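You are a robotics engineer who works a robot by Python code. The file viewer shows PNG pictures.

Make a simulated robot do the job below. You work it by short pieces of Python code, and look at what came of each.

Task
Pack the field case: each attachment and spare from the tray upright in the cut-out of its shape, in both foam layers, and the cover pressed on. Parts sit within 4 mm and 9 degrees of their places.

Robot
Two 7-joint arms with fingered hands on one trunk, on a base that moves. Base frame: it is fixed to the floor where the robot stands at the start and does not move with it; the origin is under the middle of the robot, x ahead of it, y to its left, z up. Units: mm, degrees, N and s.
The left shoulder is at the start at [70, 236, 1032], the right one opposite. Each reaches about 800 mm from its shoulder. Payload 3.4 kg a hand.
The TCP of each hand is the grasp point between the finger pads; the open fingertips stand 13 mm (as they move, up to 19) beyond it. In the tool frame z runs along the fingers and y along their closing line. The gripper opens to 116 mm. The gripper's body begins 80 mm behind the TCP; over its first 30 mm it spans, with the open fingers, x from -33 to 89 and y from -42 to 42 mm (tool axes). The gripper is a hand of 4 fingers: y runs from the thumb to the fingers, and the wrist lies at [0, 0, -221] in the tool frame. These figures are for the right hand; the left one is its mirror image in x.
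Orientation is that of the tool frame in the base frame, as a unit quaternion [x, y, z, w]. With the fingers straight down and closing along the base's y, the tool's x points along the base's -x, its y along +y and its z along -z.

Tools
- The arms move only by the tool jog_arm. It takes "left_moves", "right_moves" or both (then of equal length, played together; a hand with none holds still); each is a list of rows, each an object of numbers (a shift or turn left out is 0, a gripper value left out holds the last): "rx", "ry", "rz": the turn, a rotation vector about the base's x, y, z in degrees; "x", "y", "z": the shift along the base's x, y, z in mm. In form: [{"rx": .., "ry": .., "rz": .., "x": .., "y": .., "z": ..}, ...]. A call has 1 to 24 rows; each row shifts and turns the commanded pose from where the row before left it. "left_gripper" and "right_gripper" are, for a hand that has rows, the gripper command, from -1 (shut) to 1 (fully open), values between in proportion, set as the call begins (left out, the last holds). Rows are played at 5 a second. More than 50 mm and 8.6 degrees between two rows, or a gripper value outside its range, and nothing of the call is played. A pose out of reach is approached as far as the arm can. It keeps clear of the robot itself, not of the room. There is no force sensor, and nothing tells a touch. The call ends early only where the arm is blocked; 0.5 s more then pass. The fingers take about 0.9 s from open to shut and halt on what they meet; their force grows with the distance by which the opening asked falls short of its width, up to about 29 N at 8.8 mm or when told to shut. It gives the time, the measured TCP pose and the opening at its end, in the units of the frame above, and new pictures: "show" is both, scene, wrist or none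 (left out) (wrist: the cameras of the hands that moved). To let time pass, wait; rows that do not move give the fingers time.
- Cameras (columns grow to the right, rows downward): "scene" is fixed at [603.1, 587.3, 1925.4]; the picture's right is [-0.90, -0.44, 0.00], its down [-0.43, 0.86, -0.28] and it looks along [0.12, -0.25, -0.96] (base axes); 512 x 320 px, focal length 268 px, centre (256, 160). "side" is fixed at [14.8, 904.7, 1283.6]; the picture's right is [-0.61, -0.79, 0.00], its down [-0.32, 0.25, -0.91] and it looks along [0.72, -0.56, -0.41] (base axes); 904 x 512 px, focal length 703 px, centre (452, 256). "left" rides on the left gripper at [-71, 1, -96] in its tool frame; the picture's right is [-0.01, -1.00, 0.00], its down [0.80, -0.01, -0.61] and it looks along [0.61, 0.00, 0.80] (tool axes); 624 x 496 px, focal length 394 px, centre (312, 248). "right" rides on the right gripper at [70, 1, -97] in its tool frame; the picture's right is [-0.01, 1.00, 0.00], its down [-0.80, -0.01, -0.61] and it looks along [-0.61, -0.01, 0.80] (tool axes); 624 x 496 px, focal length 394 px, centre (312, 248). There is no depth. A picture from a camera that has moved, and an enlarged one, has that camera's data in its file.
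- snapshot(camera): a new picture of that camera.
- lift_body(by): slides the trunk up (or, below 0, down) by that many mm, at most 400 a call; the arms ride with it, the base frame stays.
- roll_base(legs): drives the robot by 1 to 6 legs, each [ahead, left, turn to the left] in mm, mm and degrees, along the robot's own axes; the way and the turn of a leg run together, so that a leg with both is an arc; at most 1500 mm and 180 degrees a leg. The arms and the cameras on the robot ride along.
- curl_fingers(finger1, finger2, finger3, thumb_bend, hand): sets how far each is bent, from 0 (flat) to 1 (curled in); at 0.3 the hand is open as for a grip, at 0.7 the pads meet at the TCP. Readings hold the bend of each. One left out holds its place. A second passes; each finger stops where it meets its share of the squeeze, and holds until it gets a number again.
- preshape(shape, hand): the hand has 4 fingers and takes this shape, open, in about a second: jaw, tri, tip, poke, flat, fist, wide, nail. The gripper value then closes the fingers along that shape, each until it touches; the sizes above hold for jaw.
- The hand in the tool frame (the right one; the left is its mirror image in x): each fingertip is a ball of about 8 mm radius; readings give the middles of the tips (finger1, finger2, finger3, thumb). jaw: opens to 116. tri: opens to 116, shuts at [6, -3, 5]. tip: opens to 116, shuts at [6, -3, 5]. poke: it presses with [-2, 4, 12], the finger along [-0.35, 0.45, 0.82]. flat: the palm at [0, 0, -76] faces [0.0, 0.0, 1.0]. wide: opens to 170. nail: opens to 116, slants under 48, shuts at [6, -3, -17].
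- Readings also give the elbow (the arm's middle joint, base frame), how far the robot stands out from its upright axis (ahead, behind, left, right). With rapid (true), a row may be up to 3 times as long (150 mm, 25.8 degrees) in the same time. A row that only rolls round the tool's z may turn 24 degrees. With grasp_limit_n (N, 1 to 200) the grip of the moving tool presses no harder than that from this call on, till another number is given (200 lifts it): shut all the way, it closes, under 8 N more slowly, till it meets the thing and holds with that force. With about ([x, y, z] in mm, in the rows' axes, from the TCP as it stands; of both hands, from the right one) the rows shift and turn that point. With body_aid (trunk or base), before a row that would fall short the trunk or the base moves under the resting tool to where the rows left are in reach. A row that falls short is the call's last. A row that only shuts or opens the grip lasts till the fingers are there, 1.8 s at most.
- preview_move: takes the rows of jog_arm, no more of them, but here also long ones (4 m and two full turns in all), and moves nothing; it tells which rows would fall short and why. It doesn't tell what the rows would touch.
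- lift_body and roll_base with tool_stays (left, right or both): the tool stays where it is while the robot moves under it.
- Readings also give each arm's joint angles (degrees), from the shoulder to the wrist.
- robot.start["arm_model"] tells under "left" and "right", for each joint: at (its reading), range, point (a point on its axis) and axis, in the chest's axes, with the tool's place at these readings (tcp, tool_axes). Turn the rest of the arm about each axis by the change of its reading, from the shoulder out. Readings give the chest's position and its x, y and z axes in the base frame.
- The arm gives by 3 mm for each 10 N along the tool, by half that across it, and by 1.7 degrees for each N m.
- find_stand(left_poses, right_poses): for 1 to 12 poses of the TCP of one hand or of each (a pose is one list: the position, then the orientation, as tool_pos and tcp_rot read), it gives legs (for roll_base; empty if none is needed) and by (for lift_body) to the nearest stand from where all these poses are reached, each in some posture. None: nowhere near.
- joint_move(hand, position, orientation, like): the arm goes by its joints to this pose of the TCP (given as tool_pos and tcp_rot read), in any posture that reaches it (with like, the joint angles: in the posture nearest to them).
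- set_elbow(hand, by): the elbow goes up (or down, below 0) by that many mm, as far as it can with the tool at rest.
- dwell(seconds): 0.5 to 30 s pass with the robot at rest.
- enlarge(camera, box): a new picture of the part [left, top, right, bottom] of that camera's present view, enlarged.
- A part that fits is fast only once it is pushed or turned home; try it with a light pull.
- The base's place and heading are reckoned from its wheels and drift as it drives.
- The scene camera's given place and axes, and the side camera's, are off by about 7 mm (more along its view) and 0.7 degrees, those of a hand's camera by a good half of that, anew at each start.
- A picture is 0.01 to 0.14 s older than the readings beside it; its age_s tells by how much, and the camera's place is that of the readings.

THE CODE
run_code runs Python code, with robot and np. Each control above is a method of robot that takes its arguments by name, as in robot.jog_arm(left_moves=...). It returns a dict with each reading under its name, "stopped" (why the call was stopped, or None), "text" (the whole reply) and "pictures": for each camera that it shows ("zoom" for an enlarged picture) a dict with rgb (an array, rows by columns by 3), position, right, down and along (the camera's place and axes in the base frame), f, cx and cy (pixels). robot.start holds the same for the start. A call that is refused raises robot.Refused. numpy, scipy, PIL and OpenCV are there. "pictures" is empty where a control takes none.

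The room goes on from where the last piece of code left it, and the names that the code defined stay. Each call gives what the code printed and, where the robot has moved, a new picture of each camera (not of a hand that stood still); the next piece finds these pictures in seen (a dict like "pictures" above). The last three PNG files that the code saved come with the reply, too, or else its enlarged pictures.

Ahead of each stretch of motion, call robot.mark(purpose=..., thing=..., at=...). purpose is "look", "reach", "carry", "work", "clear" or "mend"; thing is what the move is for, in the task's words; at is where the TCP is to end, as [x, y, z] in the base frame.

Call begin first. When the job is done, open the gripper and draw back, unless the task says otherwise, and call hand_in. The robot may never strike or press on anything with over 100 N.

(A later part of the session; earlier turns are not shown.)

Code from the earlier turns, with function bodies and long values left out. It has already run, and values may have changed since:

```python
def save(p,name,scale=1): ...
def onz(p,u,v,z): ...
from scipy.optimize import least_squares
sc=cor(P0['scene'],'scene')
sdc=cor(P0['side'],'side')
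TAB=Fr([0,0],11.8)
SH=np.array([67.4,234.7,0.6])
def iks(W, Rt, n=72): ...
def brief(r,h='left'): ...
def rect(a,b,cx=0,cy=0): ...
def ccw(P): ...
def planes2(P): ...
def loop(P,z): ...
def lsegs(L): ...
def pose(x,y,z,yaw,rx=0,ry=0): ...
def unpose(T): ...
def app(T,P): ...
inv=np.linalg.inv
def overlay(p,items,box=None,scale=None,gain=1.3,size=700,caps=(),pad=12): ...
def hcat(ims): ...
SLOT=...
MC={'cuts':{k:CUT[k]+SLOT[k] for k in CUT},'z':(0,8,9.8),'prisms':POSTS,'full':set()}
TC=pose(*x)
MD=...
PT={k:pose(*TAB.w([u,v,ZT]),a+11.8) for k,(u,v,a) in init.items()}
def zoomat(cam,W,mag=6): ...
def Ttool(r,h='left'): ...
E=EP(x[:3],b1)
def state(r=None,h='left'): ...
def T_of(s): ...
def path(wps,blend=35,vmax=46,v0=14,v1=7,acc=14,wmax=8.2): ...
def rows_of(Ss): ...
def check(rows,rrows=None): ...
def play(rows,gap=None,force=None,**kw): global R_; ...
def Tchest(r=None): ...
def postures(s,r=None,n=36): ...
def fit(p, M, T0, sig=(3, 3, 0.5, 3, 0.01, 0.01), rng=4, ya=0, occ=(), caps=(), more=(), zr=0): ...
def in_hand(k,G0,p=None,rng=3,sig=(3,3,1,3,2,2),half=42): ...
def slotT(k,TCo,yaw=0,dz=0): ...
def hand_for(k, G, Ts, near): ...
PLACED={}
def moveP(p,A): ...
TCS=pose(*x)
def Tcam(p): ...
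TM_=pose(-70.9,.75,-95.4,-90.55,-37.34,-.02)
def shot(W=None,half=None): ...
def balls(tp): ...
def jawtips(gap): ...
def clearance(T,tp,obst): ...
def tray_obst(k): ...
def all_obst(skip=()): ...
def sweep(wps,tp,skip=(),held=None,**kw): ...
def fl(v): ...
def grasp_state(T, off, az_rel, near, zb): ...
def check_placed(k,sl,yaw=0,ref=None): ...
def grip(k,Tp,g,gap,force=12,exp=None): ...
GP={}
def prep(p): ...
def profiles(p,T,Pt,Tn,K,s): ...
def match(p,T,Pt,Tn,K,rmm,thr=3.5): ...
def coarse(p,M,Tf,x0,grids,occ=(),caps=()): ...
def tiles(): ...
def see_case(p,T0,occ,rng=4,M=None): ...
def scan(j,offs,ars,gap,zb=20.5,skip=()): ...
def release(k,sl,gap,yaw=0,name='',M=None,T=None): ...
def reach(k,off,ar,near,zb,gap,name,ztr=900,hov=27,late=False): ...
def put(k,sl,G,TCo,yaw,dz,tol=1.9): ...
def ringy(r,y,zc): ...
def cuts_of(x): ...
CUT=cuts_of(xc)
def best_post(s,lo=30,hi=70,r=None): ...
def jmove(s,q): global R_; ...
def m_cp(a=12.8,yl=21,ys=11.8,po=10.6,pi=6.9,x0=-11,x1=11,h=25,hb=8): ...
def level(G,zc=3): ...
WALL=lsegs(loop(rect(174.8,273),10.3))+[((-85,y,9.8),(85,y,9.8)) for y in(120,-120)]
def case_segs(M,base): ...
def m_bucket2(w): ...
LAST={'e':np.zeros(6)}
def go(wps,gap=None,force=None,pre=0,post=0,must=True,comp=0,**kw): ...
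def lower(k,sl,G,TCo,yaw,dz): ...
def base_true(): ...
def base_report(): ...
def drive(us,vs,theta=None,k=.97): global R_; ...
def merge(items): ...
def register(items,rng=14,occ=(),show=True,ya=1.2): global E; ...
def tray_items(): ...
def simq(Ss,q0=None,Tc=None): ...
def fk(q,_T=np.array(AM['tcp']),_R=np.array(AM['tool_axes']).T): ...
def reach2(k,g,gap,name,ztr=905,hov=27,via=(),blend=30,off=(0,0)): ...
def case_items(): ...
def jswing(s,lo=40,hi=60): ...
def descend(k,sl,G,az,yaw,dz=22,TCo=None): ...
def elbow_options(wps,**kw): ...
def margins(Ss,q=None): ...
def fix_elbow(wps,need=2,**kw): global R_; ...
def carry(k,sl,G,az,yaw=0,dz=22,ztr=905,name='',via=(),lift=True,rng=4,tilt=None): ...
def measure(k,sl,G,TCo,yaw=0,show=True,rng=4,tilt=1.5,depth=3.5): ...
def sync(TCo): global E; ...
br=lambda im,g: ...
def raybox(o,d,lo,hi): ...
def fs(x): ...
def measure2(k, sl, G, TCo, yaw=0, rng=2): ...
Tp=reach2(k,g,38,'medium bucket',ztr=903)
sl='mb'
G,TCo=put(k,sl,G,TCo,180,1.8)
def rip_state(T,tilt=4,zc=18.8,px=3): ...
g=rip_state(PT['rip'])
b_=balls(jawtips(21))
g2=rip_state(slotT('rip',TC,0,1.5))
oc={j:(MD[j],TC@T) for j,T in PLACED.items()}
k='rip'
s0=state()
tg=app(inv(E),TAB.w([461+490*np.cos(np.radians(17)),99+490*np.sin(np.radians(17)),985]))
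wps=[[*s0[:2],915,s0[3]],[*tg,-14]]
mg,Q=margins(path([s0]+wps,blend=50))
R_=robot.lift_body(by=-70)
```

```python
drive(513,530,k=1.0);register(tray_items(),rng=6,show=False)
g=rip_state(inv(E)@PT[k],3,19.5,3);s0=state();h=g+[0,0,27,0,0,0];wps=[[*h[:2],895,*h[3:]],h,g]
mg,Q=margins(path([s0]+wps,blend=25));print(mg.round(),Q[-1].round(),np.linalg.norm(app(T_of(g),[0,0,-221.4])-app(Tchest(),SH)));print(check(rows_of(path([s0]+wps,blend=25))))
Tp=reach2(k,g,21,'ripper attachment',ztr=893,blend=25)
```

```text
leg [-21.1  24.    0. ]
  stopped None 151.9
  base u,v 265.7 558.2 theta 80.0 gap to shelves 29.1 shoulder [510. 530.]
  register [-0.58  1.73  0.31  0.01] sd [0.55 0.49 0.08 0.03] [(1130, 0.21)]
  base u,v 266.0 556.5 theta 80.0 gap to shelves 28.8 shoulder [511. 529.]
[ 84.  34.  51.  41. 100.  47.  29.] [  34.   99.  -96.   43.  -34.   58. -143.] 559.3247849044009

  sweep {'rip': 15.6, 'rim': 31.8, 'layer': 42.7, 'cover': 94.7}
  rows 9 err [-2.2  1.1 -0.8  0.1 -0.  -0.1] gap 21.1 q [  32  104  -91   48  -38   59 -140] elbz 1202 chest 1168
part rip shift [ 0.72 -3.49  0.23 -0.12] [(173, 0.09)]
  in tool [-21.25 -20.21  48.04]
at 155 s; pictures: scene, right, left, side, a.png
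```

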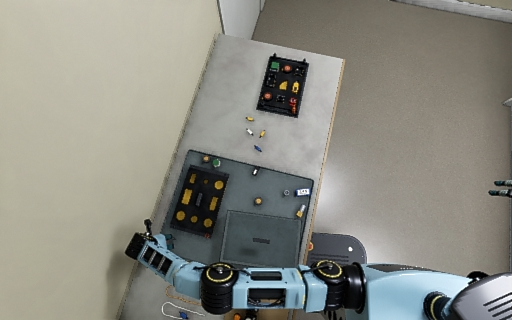

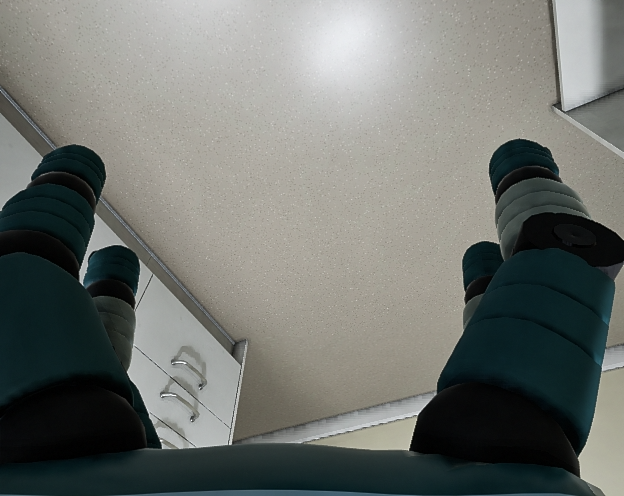

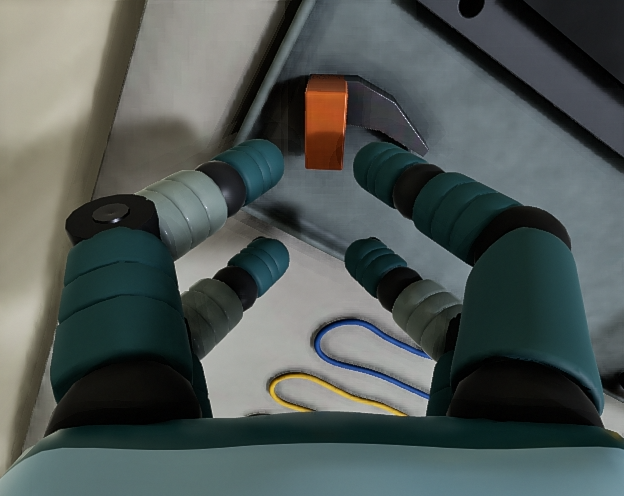

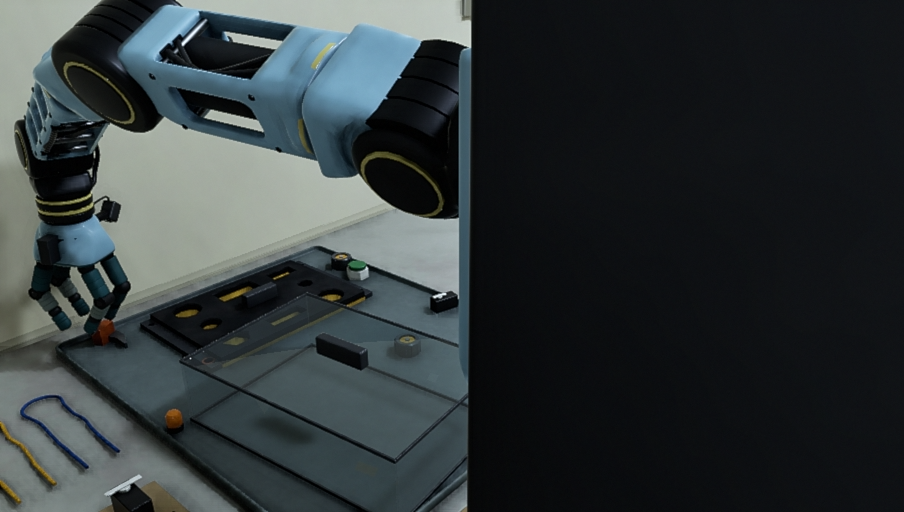

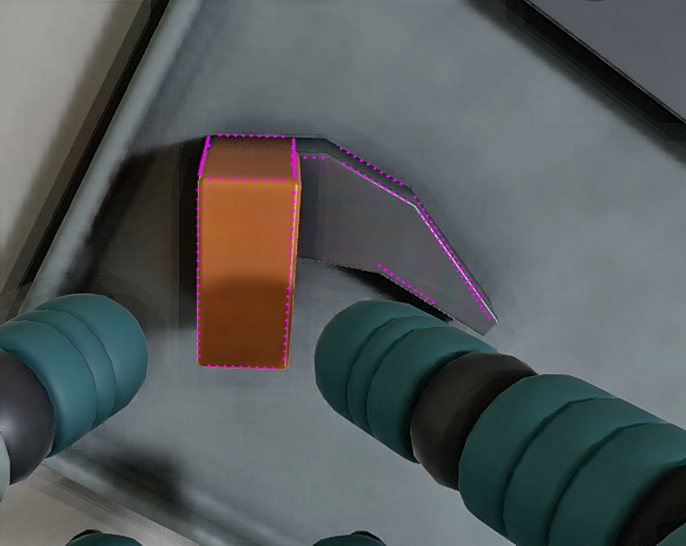

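```python
p=GP['p'];Ti=inv(Tp);f_=lambda z,pts:np.array([app(Ti,onz(p,u/1.1,v/1.1,Tp[2,3]+z))[:2] for u,v in pts])
th=f_(8.5,[(300,154),(325,154),(416,206),(497,321),(487,334),(380,272),(300,257)]);bl=f_(23,[(198,179),(300,179),(289,368),(198,368)]);print(th.round(1),bl.round(1))
pts=np.vstack([th,bl]);N,c=planes2(CUT['rip']);print((c-(pts@N.T).max(0)).round(1),N.round(2))
s=least_squares(lambda x:c-(app(pose(x[0],x[1],0,x[2]),loop(pts,0))[:,:2]@N.T).max(0)-x[3],[0,0,0,1.2]);print(s.x,s.fun.round(1))
```

```text
[[ 13.5   9.6]
 [ 13.5   6. ]
 [  6.5  -8.3]
 [-11.3 -23.6]
 [-13.6 -22.4]
 [ -3.8  -4. ]
 [ -1.8   8.6]] [[ 13.6  23.6]
 [ 13.9   9.8]
 [-13.8   9.7]
 [-14.3  23.6]]
[1.  0.9 1.1 1.7 1.3 1.5] [[-1.   -0.  ]
 [-0.6  -0.8 ]
 [ 0.64 -0.77]
 [ 0.89 -0.45]
 [ 1.   -0.  ]
 [ 0.    1.  ]]
[ 0.2   0.18 -0.45  1.29] [ 0.1 -0.1 -0.   0.3 -0.2  0. ]
at 155 s; pictures: none, as the robot has not moved
```

```python
Dm=pose(.2,.18,0,-.45);Tp=Tp@inv(Dm);th2=app(Dm,loop(th,0))[:,:2];th2[0,1]=th2[-1,1]=9.9
MD['rip']={'prisms':[(rect(27.6,13.7,.1,16.85),0,23.1,''),(ccw(th2[[0,1,2,5,6]]),0,8.5,'h'),(ccw(th2[[2,3,4,5]]),0,8.5,'h')],'segs':lsegs(loop(th2,8.5))[:-1]+lsegs(loop(th2,0))[:-1],'h':23.3}
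G=None
g=rip_state(Tp,3,19.6,3);g[3]=state()[3]+(g[3]-state()[3]+180)%360-180;g[:3]+=T_of(g)[:3,:3]@[.8,0,0];m=g+[0,0,17,0,0,0]
go([m,g],blend=4,v0=7,acc=4,v1=4,vmax=10,wmax=5,comp=.45)
r=play([{'z':0}],gap=3,force=12);print(r['left_finger_gap'],r['left_fingertips'])
G,p=in_hand(k,inv(Ttool(R_))@Tp,sig=(3,3,.7,3,1,1));print(unpose(Ttool(R_)@G),app(G,[3,17,19.6]))
save(overlay(p,[(MD[k],Ttool(R_)@G,())],caps=p['caps'],box=[0,0,624,496],scale=1.1,gain=1.4),'a.png')
```

```text
rows 4 err [-0.6 -1.8  1.5 -0.2 -0.1 -0.1] gap 21.1 q [  32  100  -94   45  -36   57 -141] elbz 1184 chest 1168
10.4 [[-18.7, 12.5, 3.9], [18.5, 6.4, 1.7], [19.0, -5.9, 1.8], [-19.7, -12.5, 3.6]]
in hand rip shift [-1.04 -1.11  1.22  0.15 -0.11 -0.61] sd [0.16 0.14 0.45 0.31 0.39 0.44] [(121, 0.06)] origin in tool [-17.24 -17.51  22.55]
[935.01 761.56 804.81 -48.83   0.39  -0.48] [-19.98   0.35   3.69]
at 157 s; pictures: scene, left, side, a.png
```

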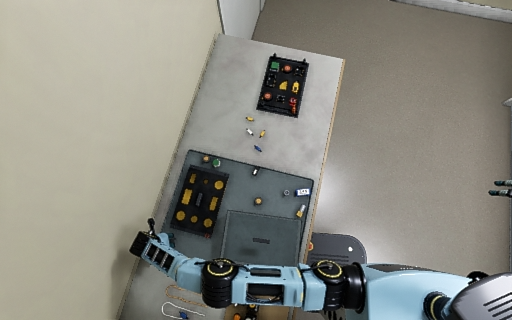

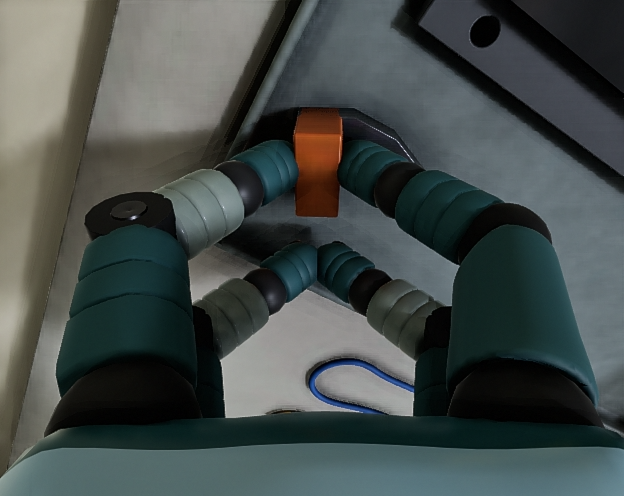

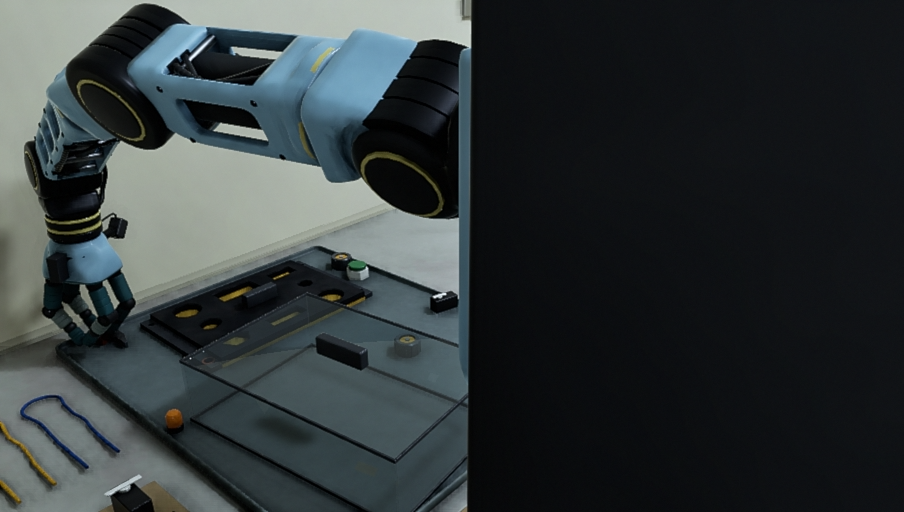

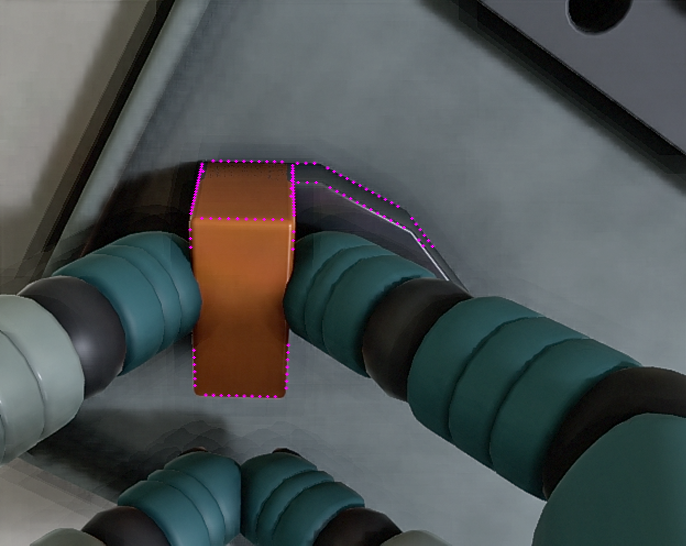

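```python
def levelat(G,s,zc=3):
    T=T_of(s)@G;c=app(T,[0,0,zc]);T2=pose(0,0,0,unpose(T)[3]);T2[:3,3]=c-[0,0,zc];return inv(T_of(s))@T2
def level(G,zc=3):
    s=state();s[4:]=s[4:]*(np.hypot(*s[4:])>1.5);return levelat(G,s,zc)
G=level(G);PT.pop(k);sl='rip';s0=state();tg=app(inv(E),TAB.w([975,395,905]))
wps=[s0+[0,0,60,0,0,0],np.r_[tg,s0[3:]]];mg,Q=margins(path([s0]+wps,blend=30));print(mg.round(),Q[-1].round());sweep(wps,R_['left_fingertips'],held=(MD[k],G),blend=30)
robot.mark(purpose='carry',thing='ripper to its cut-out',at=fl(app(inv(E)@TC,[-16,17,25])))
go(wps,blend=30);drive(476,172,58,k=1.0)
register(tray_items(),rng=22,ya=2,occ=[(MD[k],Ttool(R_)@G)])
h=hand_for(k,G,slotT(sl,inv(E)@TC,0,26),13);elbow_options([np.r_[h[:2],905,h[3:]],h,h-[0,0,24,0,0,0]],blend=30)
```

```text
[ 83.  33.  53.  43. 101.  53.  31.] [ 17. 113. -53.  81. -63.  62. -99.]
  sweep {'rim': 5.3, 'layer': 25.5, 'cover': 82.6, 'hex': 148.7}
  rows 9 err [ 0.1  0.5 -0.9  0.   0.2  0.2] gap 10.4 q [ 17 113 -53  82 -62  62 -99] elbz 1255 chest 1168
  leg [ 413. -188.   22.]
  stopped None 163.1
  base u,v 238.7 92.7 theta 57.9 gap to shelves 33.7 shoulder [476. 159.]
  register [ 0.6  -9.75  0.86  0.27] sd [0.55 0.5  0.15 0.02] [(1070, 0.28)]
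  base u,v 239.4 105.8 theta 58.2 gap to shelves 33.1 shoulder [477. 171.]
  now [-71. 151.  35.  75. -57.  57.  -4.]
   40.0 elbow by -235 [  38.   12.  -10.   75. -164.  114.  -25.] margins [ 59.  35. 100.  44.  -0. -12.  64.]
   50.0 elbow by -215 [  41.   20.  -22.   75. -150.  111.  -17.] margins [ 50.  43. 100.  44.  14.  -7.  68.]
   60.0 elbow by -191 [  45.   28.  -35.   75. -136.  106.  -10.] margins [39. 51. 98. 44. 28. -0. 72.]
   70.0 elbow by -165 [-75. 148.  42.  75. -63.  60.  -2.] margins [-9. -1. 94. 44. 52. 17. 75.]
   80.0 elbow by -138 [-81. 143.  54.  75. -74.  66.   0.] margins [-15.   4.  86.  44.  60.  23.  77.]
at 163 s; pictures: scene, right, left, side, r.png
```

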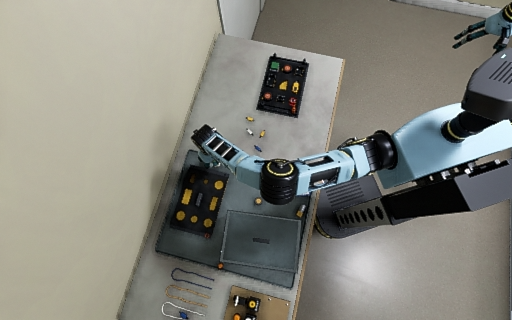

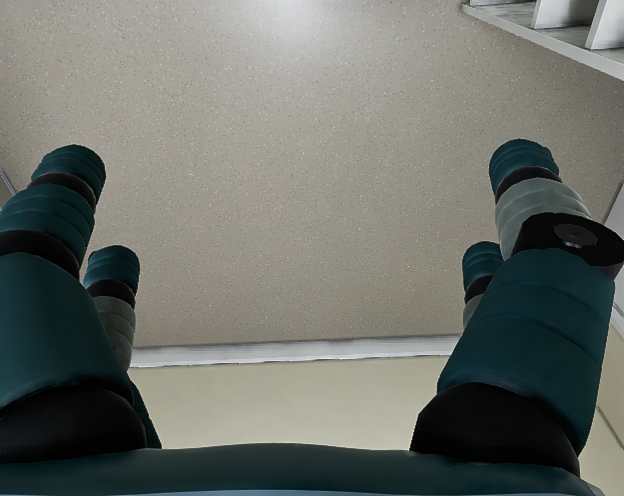

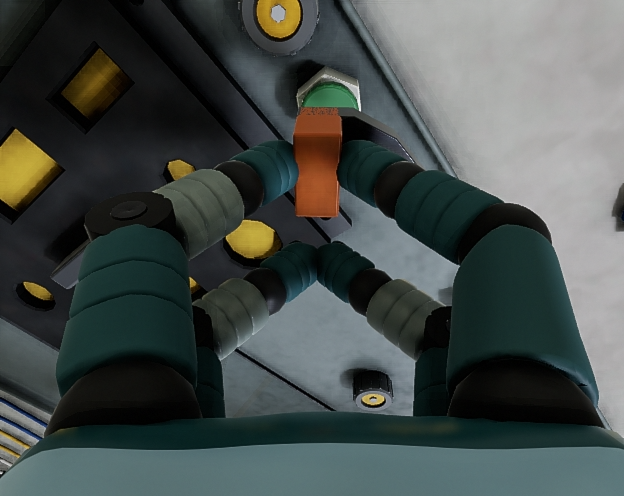

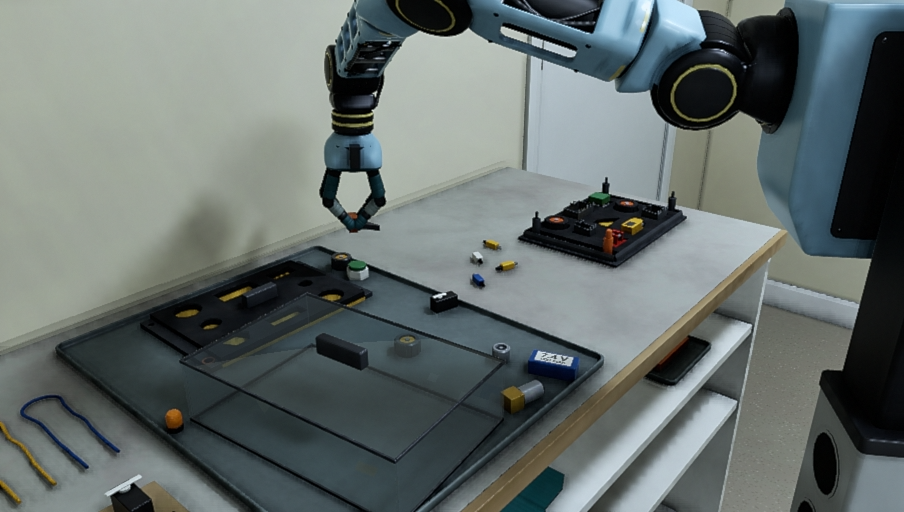

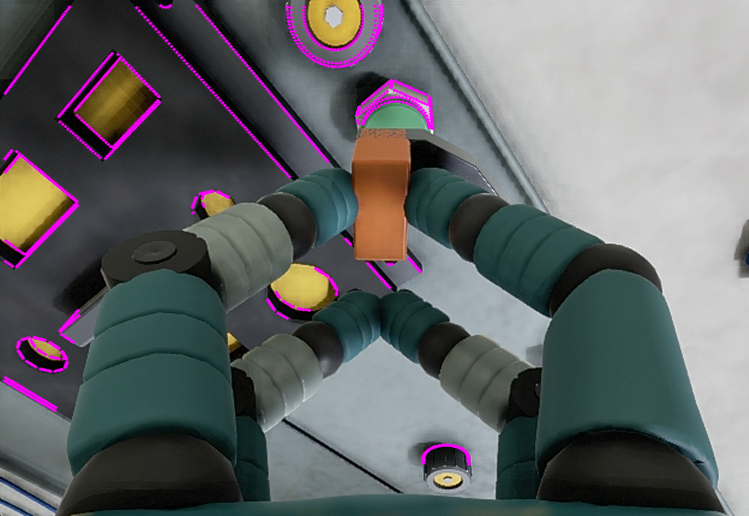

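```python
s=np.r_[h[:2],930,h[3:]];q0=np.array(R_['left_joint angles']);Tc=Tchest();opts=[]
for ph,q,el,m in postures(s):
    if 60<=ph<=110:
        tr=[fk(q0+(q-q0)*t) for t in np.linspace(0,1,11)];P_=np.array([app(Tc,a[0]) for a in tr]);tl=max(np.degrees(np.arccos(-a[1][2,2])) for a in tr)
        mg,Q=margins(path([s,h,h-[0,0,24,0,0,0]]),q);print(ph,q.round(),'z',P_[:,2].min().round(),P_[:,2].max().round(),'umax',TAB.l(P_)[:,0].max().round(),'lean',round(tl),mg.round(),Q[-1].round());opts.append((ph,q))
```

```text
60.0 [  63.   38.  -51.   79. -116.  109.   -1.] z 824.0 931.0 umax 959.0 lean 12 [107.  60.  93.  65.  44.   6. 169.] [  55.   37.  -54.   75. -120.   97.   -3.]
70.0 [  70.   42.  -63.   79. -107.  103.    1.] z 822.0 931.0 umax 959.0 lean 14 [100.  63.  81.  65.  52.  12. 171.] [  62.   40.  -66.   75. -112.   92.   -1.]
80.0 [ 79.  44. -76.  79. -99.  97.   3.] z 819.0 931.0 umax 959.0 lean 15 [ 91.  65.  68.  65.  61.  18. 169.] [  70.   42.  -79.   75. -103.   87.    1.]
90.0 [ 88.  45. -90.  79. -91.  91.   3.] z 814.0 931.0 umax 959.0 lean 17 [ 82.  65.  54.  65.  69.  24. 169.] [ 79.  42. -93.  75. -95.  81.   2.]
100.0 [  97.   44. -104.   79.  -83.   85.    3.] z 807.0 931.0 umax 959.0 lean 19 [ 73.  64.  40.  65.  77.  30. 169.] [  88.   41. -107.   75.  -87.   75.    2.]
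110.0 [ 106.   42. -117.   79.  -75.   79.    2.] z 798.0 931.0 umax 959.0 lean 22 [ 64.  62.  27.  65.  86.  36. 170.] [  95.   39. -120.   75.  -78.   69.    1.]
at 163 s; pictures: none, as the robot has not moved
```

```python
def postures(s,r=None,n=36,both=False):
    T=inv(Tchest(r))@T_of(np.r_[s,np.zeros(6-len(s))]);U,_,Vt=np.linalg.svd(T[:3,:3]);return [x for x in iks(app(T,[0,0,-221.4]),U@Vt,n) if x[3]>0 and (both or x[1][1]<90) and x[1][5]>0]
wps=[np.r_[h[:2],905,h[3:]],h,h-[0,0,24,0,0,0]];Ss=path([state()]+wps,blend=30)
for ph,q,el,m in postures(state(),n=72,both=True):
    if q[1]>90 and 70<=ph<=135:
        mg,Q=margins(Ss,q);print(ph,q.round(),'by',round(app(Tc,el)[2]-R_['left_elbow'][2]),Q[-1].round(),mg.round(),np.abs(np.diff(Q,axis=0)).max().round())
```

```text
70.0 [ 140.  112. -127.   81. -112.   98.  -97.] by -165 [ 105.   32. -138.   75.  -63.   60.   -2.] [24. 35. -7. 44. 52. 17. 75.] 12.0
75.0 [ 133.  111. -123.   81. -108.   95.  -96.] by -152 [ 102.   35. -132.   75.  -68.   63.   -1.] [35. 36.  5. 44. 56. 20. 76.] 12.0
80.0 [ 124.  109. -119.   81. -104.   92.  -95.] by -138 [  99.   37. -126.   75.  -74.   66.    0.] [45. 38. 15. 44. 60. 23. 77.] 12.0
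85.0 [ 114.  107. -113.   81. -100.   89.  -95.] by -123 [  94.   39. -118.   75.  -79.   70.    1.] [56. 40. 26. 44. 64. 26. 77.] 11.0
90.0 [ 103.  106. -106.   81.  -96.   86.  -94.] by -109 [  89.   41. -109.   75.  -85.   74.    2.] [67. 41. 37. 44. 68. 29. 78.] 11.0
95.0 [ 91. 105. -98.  81. -92.  83. -94.] by -95 [ 83.  42. -99.  75. -92.  78.   2.] [79. 42. 48. 44. 71. 29. 78.] 11.0
100.0 [ 78. 105. -89.  81. -88.  80. -94.] by -81 [ 76.  42. -88.  75. -98.  83.   2.] [89. 42. 58. 44. 66. 24. 78.] 11.0
105.0 [ 65. 106. -80.  81. -84.  77. -94.] by -67 [  69.   42.  -77.   75. -105.   88.    1.] [96. 41. 67. 44. 59. 20. 78.] 11.0
110.0 [ 53. 106. -72.  81. -80.  74. -95.] by -53 [  62.   40.  -66.   75. -111.   92.   -1.] [103.  41.  75.  44.  53.  15.  77.] 11.0
115.0 [ 42. 108. -66.  81. -76.  71. -95.] by -40 [  57.   38.  -57.   75. -117.   96.   -2.] [107.  39.  81.  44.  47.  11.  77.] 12.0
120.0 [ 33. 109. -60.  81. -72.  68. -96.] by -27 [  53.   35.  -50.   75. -123.   99.   -4.] [96. 38. 87. 44. 41.  7. 76.] 12.0
125.0 [ 24. 111. -56.  81. -67.  65. -98.] by -15 [  49.   32.  -43.   75. -129.  102.   -7.] [82. 36. 91. 44. 35.  4. 74.] 13.0
130.0 [ 17. 113. -53.  81. -63.  62. -99.] by -4 [-72. 151.  36.  75. -57.  57.  -4.] [-6. -4. 94. 44. 80. 40. 73.] 25.0
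135.0 [  10.  115.  -50.   81.  -58.   59. -101.] by 7 [-69. 156.  28.  75. -48.  53.  -8.] [-3. -9. 97. 44. 96. 54. 71.] 12.0
at 163 s; pictures: none, as the robot has not moved
```

```python
R_=robot.set_elbow(hand='left',by=-62);state();mg,Q=margins(path([state()]+wps,blend=30));print(np.round(R_['left_joint angles']),mg.round(),Q[-1].round());assert mg.min()>5
wps=[np.r_[h[:2],905,h[3:]],h];sweep(wps,R_['left_fingertips'],held=(MD[k],G),blend=35);go(wps,blend=35)
G,TCo=measure(k,sl,G,inv(E)@TC,0,rng=7)
```

```text
[ 61. 106. -79.  81. -83.  75. -94.] [99. 41. 68. 44. 57. 19. 78.] [  66.   42.  -74.   75. -107.   88.    1.]
  sweep {'case': 15.7, 'in_hm': 19.0, 'in_wb': 29.3, 'in_wA': 37.3}
  rows 15 err [ 0.3  1.8  1.1 -0.   0.2 -0.2] gap 10.0 q [  67   43  -70   78 -108   93    2] elbz 1093 chest 1169
in hand rip shift [ 0.78 -0.51 -0.19  1.87 -0.14  0.66] sd [0.17 0.15 0.49 0.38 0.5  0.46] [(120, 0.16)] origin in tool [-17.87 -18.2   22.7 ]
case shift [-2.95  2.92 -0.46  0.22 -0.23  0.27] [(183, 0.07), (36, 0.03), (47, 0.11), (16, 0.15)]
part in slot: hand cam [ 3.46 -2.52 27.49  1.62  0.32  0.09] with side [ 3.23 -2.49 26.24  2.18  0.69 -0.44] [(132, 0.17), (89, 0.17)]
at 169 s; pictures: scene, left, side, a.png
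```

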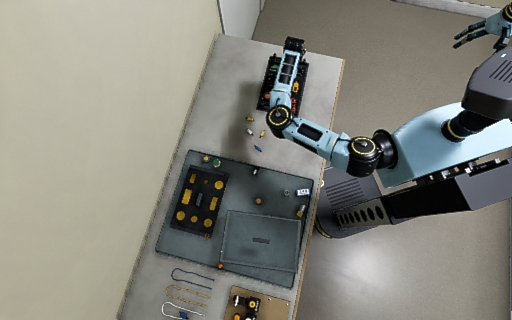

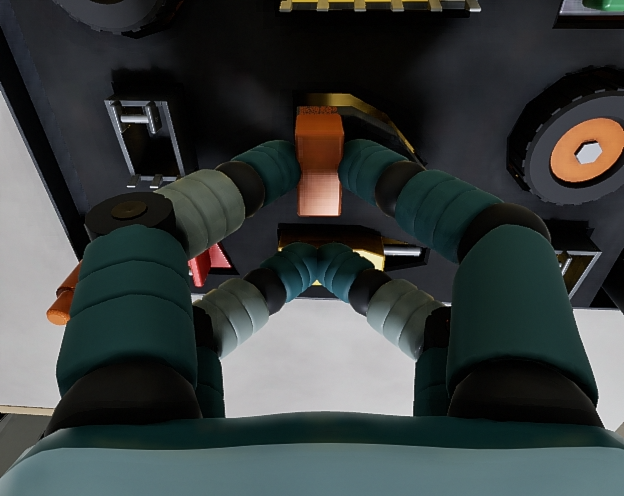

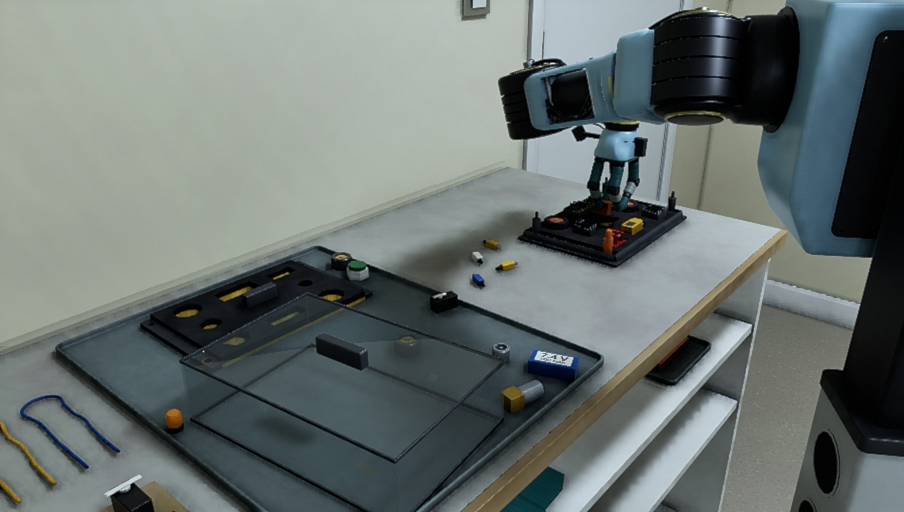

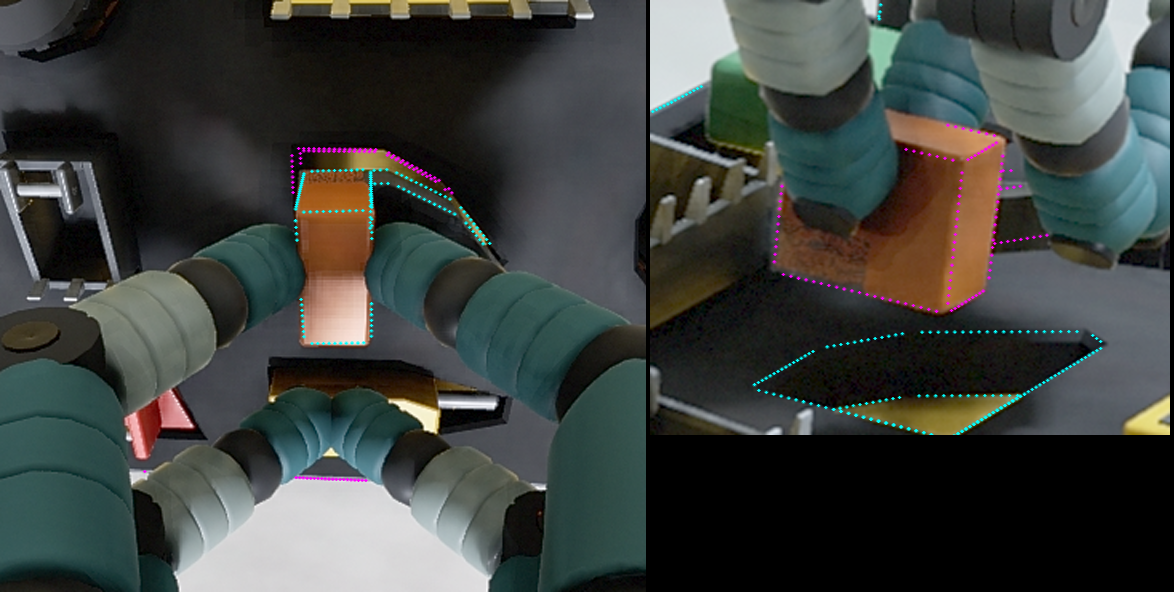

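```python
Told=Tcam(p['raw'])@inv(TM_);To,x,sd,e=fit(p,MD[k],Told@G,(3,3,1,3,1,1),2,4,(),p['caps']);G0=inv(Told)@To;print(x,e,unpose(inv(G)@G0))
q=shot((Ttool(R_)@G0)[:3,3]+[0,0,10],36)
Mb={'prisms':MD[k]['prisms'][:1]}
for p_,T_ in((p,To),(q,Ttool(R_)@G0)):print(fit(p_,Mb,T_,(2,2,.05,3,.05,.05),1,2,(),p_['caps'])[1])
save(hcat([overlay(p,[(MD[k],To,())],caps=p['caps'],size=650,gain=1.6,pad=40),overlay(q,[(MD[k],Ttool(R_)@G0,()),(MC,TCo,[(MD[k],Ttool(R_)@G0)])],caps=q['caps'],size=650,gain=2,pad=60)]),'a.png')
print(unpose(inv(slotT(sl,TCo))@Ttool(R_)@G0))
```

```text
[ 0.29  0.67  1.74 -2.46 -0.36 -0.43] [(122, 0.06)] [-0.29  0.69  1.74 -2.46  0.07 -0.58]
[-0.04  0.11  0.   -0.28  0.   -0.  ]
[ 0.65 -0.31  0.    1.13  0.    0.  ]
[ 2.9  -1.84 27.98 -0.29  0.78 -0.99]
at 169 s; pictures: a.png
```

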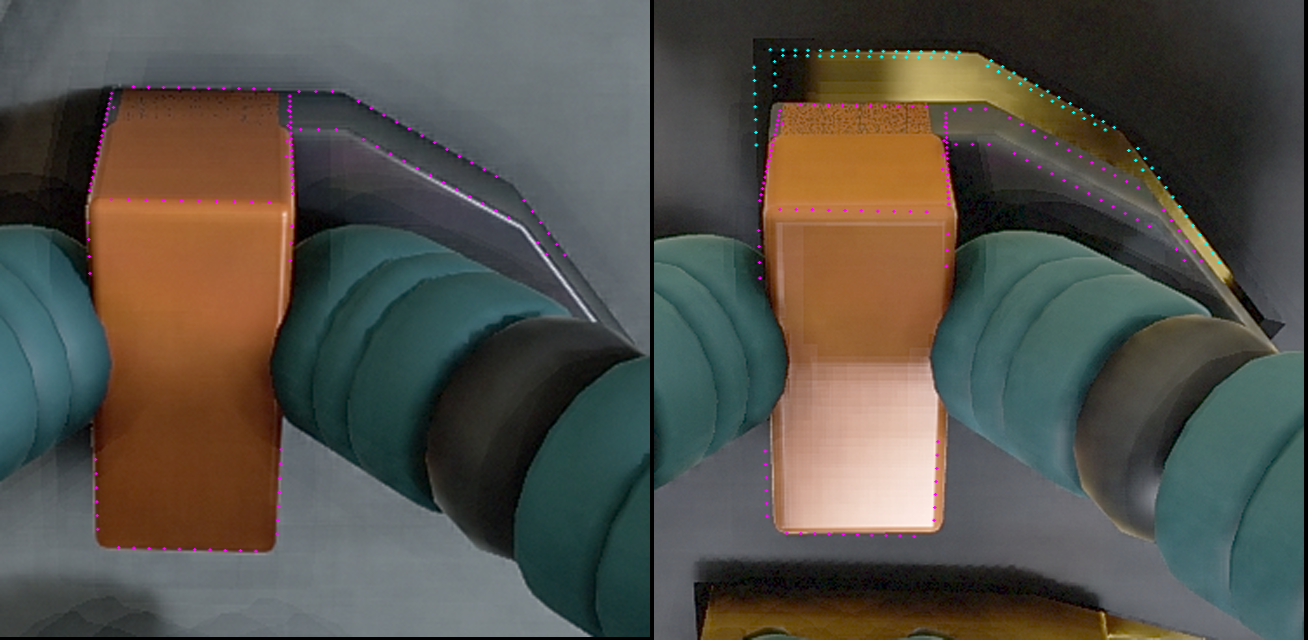

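```python
h=hand_for(k,level(G),slotT(sl,TCo,0,12.5),state()[3]);go([h],v0=6,acc=3,v1=3,vmax=8,comp=.45)
G,TCo=measure(k,sl,G,TCo,0,rng=2.5,depth=1.5,show=False);T=Ttool(R_)@G;q=shot(T[:3,3]+[0,0,10],36);A=TCo@inv(TCS);ps=prep(moveP(zoomat('side',app(inv(A),T[:3,3])+[0,0,10]),A))
save(hcat([overlay(q,[(MD[k],T,()),(MC,TCo,[(MD[k],T)])],caps=q['caps'],size=650,gain=2,pad=60),overlay(ps,[(MD[k],T,()),(MC,TCo,[(MD[k],T)])],caps=q['caps'],size=650,gain=2.2,pad=50)]),'a.png')
```

```text
rows 4 err [-1.6 -1.2 -1.5 -0.   0.2  0.2] gap 10.0 q [  65   43  -70   79 -108   91   -1] elbz 1084 chest 1169
in hand rip shift [-0.24  0.9   0.23 -1.17  1.68  0.69] sd [0.17 0.17 0.46 0.31 0.53 0.39] [(113, 0.07)] origin in tool [-17.55 -17.3   23.78]
case shift [-1.62 -1.29  0.13  0.41 -0.02  0.06] [(156, 0.11), (5, 0.1), (42, 0.22), (27, 0.04)]
part in slot: hand cam [ 0.09  1.77 10.98 -1.57  2.59  0.34] with side [ 0.01  1.99 10.21 -1.16  3.65  0.04] [(124, 0.08), (93, 0.21)]
at 170 s; pictures: scene, left, side, a.png
```

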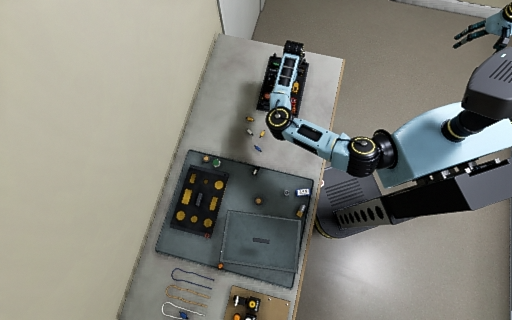

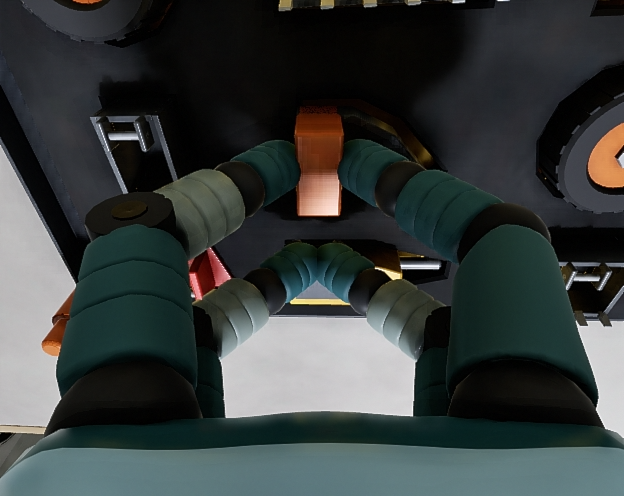

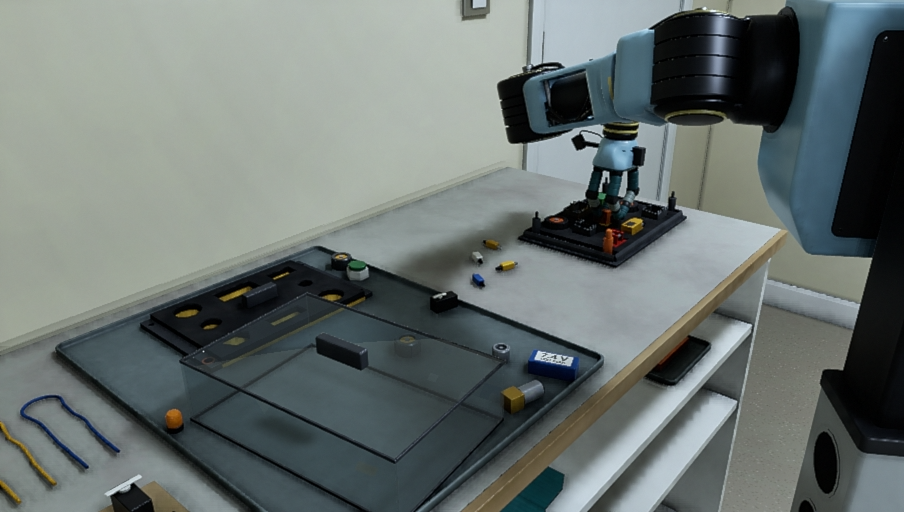

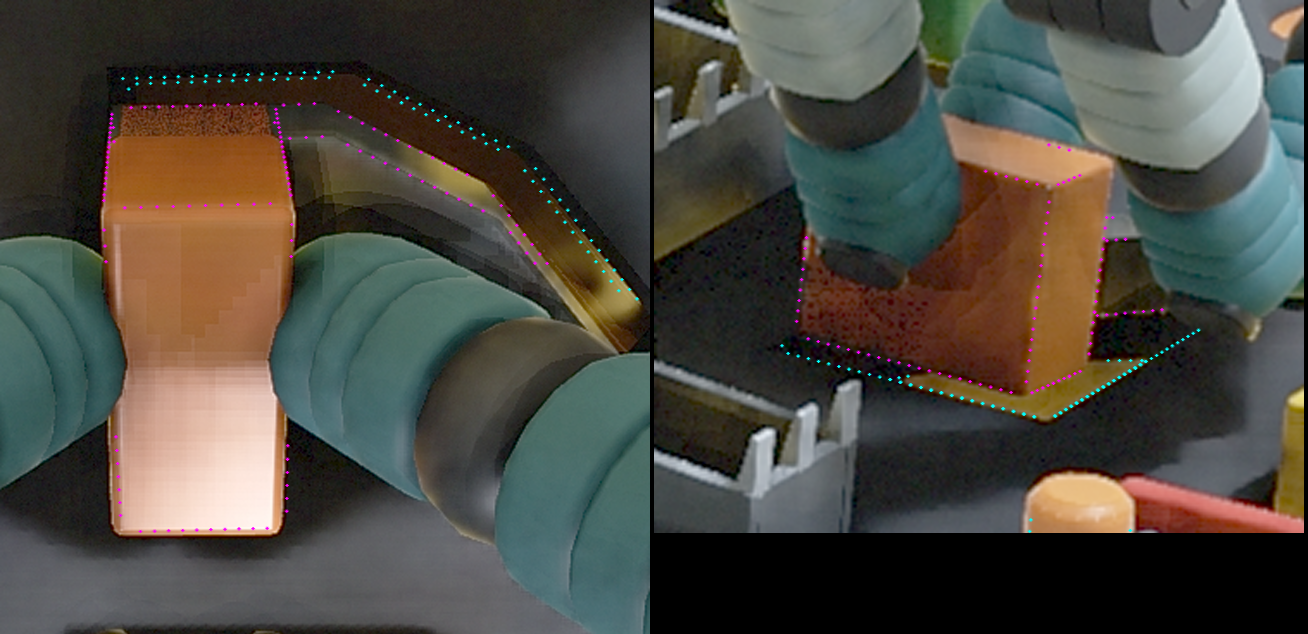

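```python
import inspect
import os
print(k,sl,state(),R_['left_finger_gap'],R_['left_fingertips']);print(CUT['rip'],SLOT['rip']);print(unpose(inv(slotT(sl,TCo))@Ttool(R_)@G))
TCo=measure2(k,sl,G,TCo)
p=shot((Ttool(R_)@G)[:3,3]+[0,0,5],42);save((255*(p['rgb']/255.)**(1/1.8)).astype(np.uint8),'b.png')
```

```text
rip rip [773.   -50.3  845.8    9.53   3.05   0.71] 10.0 [[-18.7, 12.5, 3.9], [18.5, 6.4, 1.7], [19.0, -5.9, 1.8], [-19.7, -12.5, 3.6]]
[[-15.3   25.2 ]
 [-15.2  -22.4 ]
 [-11.5  -25.2 ]
 [  8.    -9.  ]
 [ 15.25   5.5 ]
 [ 15.25  25.1 ]] (0, 0)
[ 0.01  1.99 10.21 -1.16  3.65  0.04]
case shift [-0. -0.  0.  0.  0.  0.] [(160, 0.12), (3, 0.1), (55, 0.23), (27, 0.04)]
part in slot [ 0.01  1.99 10.21 -1.16  3.65  0.04]
at 170 s; pictures: a.png, b.png
```

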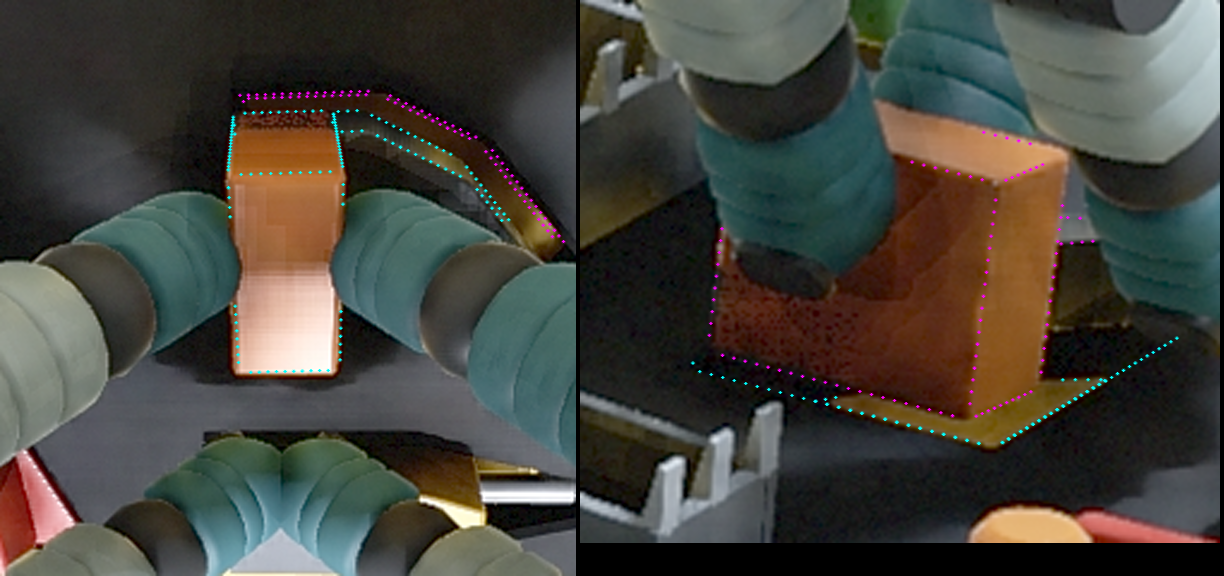

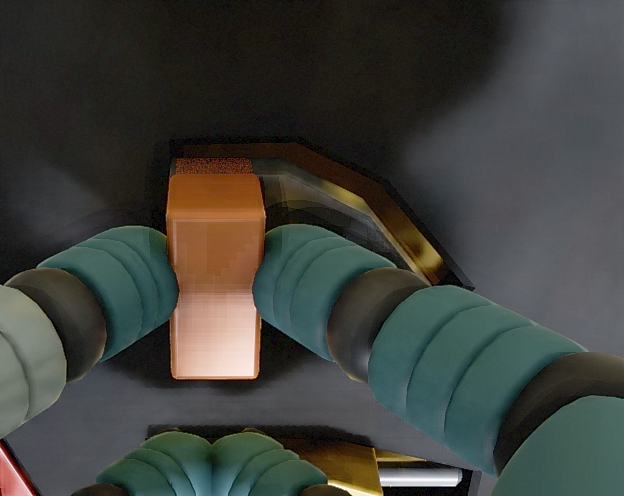

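```python
print('G',unpose(T_of([0,0,0,0,0,0])@G))
Gl=level(G)
for dz in(1.5,2.5,3.5):
    h=hand_for(k,Gl,slotT(sl,TCo,0,dz)@pose(.3,0,0,0),state()[3]);print(dz,h,clearance(T_of(h),R_['left_fingertips'],{j:(MD[j],TCo@T) for j,T in PLACED.items()}),clearance(T_of(h),jawtips(21),{j:(MD[j],TCo@T) for j,T in PLACED.items()}))
print(LAST, state())
```

```text
G [ 17.45 -17.13 -24.55   2.01   0.33   0.33]
1.5 [773.5  -52.33 837.16  10.68   2.77   1.1 ] {'hm': 2.8, 'nb': 25.7, 'cp': 29.2} {'hm': 2.0, 'nb': 21.6, 'cp': 21.9}
2.5 [773.51 -52.33 838.16  10.68   2.77   1.1 ] {'hm': 3.1, 'nb': 26.2, 'cp': 29.8} {'hm': 2.0, 'nb': 22.2, 'cp': 22.3}
3.5 [773.51 -52.33 839.16  10.68   2.77   1.1 ] {'hm': 3.5, 'nb': 26.7, 'cp': 30.4} {'hm': 2.0, 'cp': 22.8, 'nb': 22.8}
{'e': array([-1.59, -1.22, -1.51, -0.  ,  0.19,  0.25])} [773.   -50.3  845.8    9.53   3.05   0.71]
at 170 s; pictures: none, as the robot has not moved
```

```python
print(unpose(TCo),unpose(T_of([0,0,0,0,0,0])@Gl),unpose(Ttool(R_)@G),unpose(T_of(state())@G))
print(unpose(T_of([0,0,0,0,0,0])),unpose(Ttool(R_)),unpose(T_of(state())))
```

```text
<string> ('ROUND', 's_of', 'inv', 'pose') (None, 0, 3)
<string> ('state', 'level', 'hand_for', 'slotT', 'app', 'inv', 'Ttool', 'R_', 'min', 'max', 'copy', 'go') (None, 3, 2, 14.0, 0.55, 5, 7, 4, 0.45, ('blend', 'v0', 'acc', 'v1', 'vmax', 'wmax', 'comp'))
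<string> ('pose', 'SLOT') (None,)
[793.1  -64.97 810.08  12.72  -0.18   0.38] [ 17.48 -17.31 -24.55   2.04  -3.13  -0.09] [792.73 -62.97 820.29  11.56   3.46   0.42] [792.73 -62.97 820.29  11.56   3.46   0.42]
[  0.   0.   0. 180. 180.   0.] [ 773.    -50.3   845.8  -170.47  176.88   -0.2 ] [ 773.    -50.3   845.8  -170.47  176.88   -0.2 ]
at 170 s; pictures: none, as the robot has not moved
```

```python
ob={j:(MD[j],TCo@T) for j,T in PLACED.items()}
for dz in(1.5,2.5,3.5):
  for roll in(0,1.2):
    h=hand_for(k,G,slotT(sl,TCo,0,dz)@pose(.3,0,0,0,roll),state()[3]);print(dz,roll,h,clearance(T_of(h),R_['left_fingertips'],ob),clearance(T_of(h),jawtips(21),ob))
print({j:unpose(T)[:4].round(1).tolist() for j,T in PLACED.items()})
```

```text
1.5 0 [773.04 -51.09 835.99  10.71  -0.51  -0.07] {'hm': 2.4, 'nb': 22.7, 'cp': 25.8} {'hm': 1.8, 'nb': 18.5, 'cp': 18.8}
1.5 1.2 [773.16 -51.59 836.36  10.7    0.66   0.2 ] {'hm': 2.5, 'nb': 23.8, 'cp': 26.9} {'hm': 1.8, 'nb': 19.6, 'cp': 19.8}
2.5 0 [773.05 -51.08 836.99  10.71  -0.51  -0.07] {'hm': 2.6, 'nb': 23.2, 'cp': 26.3} {'hm': 1.8, 'nb': 19.0, 'cp': 19.3}
2.5 1.2 [773.16 -51.58 837.36  10.7    0.66   0.2 ] {'hm': 2.7, 'nb': 24.3, 'cp': 27.5} {'hm': 1.8, 'nb': 20.2, 'cp': 20.3}
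3.5 0 [773.06 -51.08 837.99  10.71  -0.51  -0.07] {'hm': 3.0, 'nb': 23.7, 'cp': 26.9} {'hm': 1.9, 'nb': 19.6, 'cp': 19.7}
3.5 1.2 [773.17 -51.58 838.36  10.7    0.66   0.2 ] {'hm': 3.1, 'nb': 24.8, 'cp': 28.0} {'hm': 1.9, 'cp': 20.7, 'nb': 20.8}
{'wA': [-0.9, -80.0, 0.1, 0.0], 'wB': [57.6, 81.1, -0.0, 0.0], 'wb': [59.2, -0.6, -0.5, -179.9], 'hm': [-57.0, 0.9, 0.1, -0.2], 'cp': [-58.0, 80.0, 0.0, 0.0], 'nb': [0.3, 79.7, -0.3, 179.9], 'cmp': [59.3, -80.7, -0.3, 0.4], 'mb': [-58.0, -80.0, 0.0, 180.0]}
at 170 s; pictures: none, as the robot has not moved
```

```python
def level(G):
    return levelat(G,np.zeros(6),10)
h=hand_for(k,G,slotT(sl,TCo,0,2.0)@pose(.3,.1,0,0,.6),state()[3]);m=hand_for(k,G,slotT(sl,TCo,0,10.6)@pose(.3,.1,0,0,.6),state()[3])
robot.mark(purpose='carry',thing='ripper attachment',at=fl(h))
go([m,h],blend=1.2,v0=2.5,acc=1,v1=2.5,vmax=4,wmax=2.5,comp=.45)
G,TCo=measure(k,sl,G,TCo,0,rng=2)
```

```text
rows 5 err [ 0.8  0.8 -0.7  0.1 -0.1 -0.1] gap 10.0 q [  63   45  -70   81 -109   88    1] elbz 1081 chest 1169
in hand rip shift [ 0.2   0.12  0.22 -0.38  0.18 -0.87] sd [0.22 0.23 0.5  0.42 0.62 0.54] [(93, 0.06)] origin in tool [-17.67 -17.04  24.33]
case shift [ 0.21  1.94 -0.68  0.14  0.03  0.03] [(138, 0.07), (1, 0.12), (11, 0.18), (40, 0.03)]
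part in slot: hand cam [ 0.05 -1.52  2.27 -0.45  0.47 -0.96] with side [ 0.42 -1.35  2.89 -1.34  0.37 -1.8 ] [(99, 0.06), (43, 0.07)]
at 172 s; pictures: scene, left, side, a.png
```

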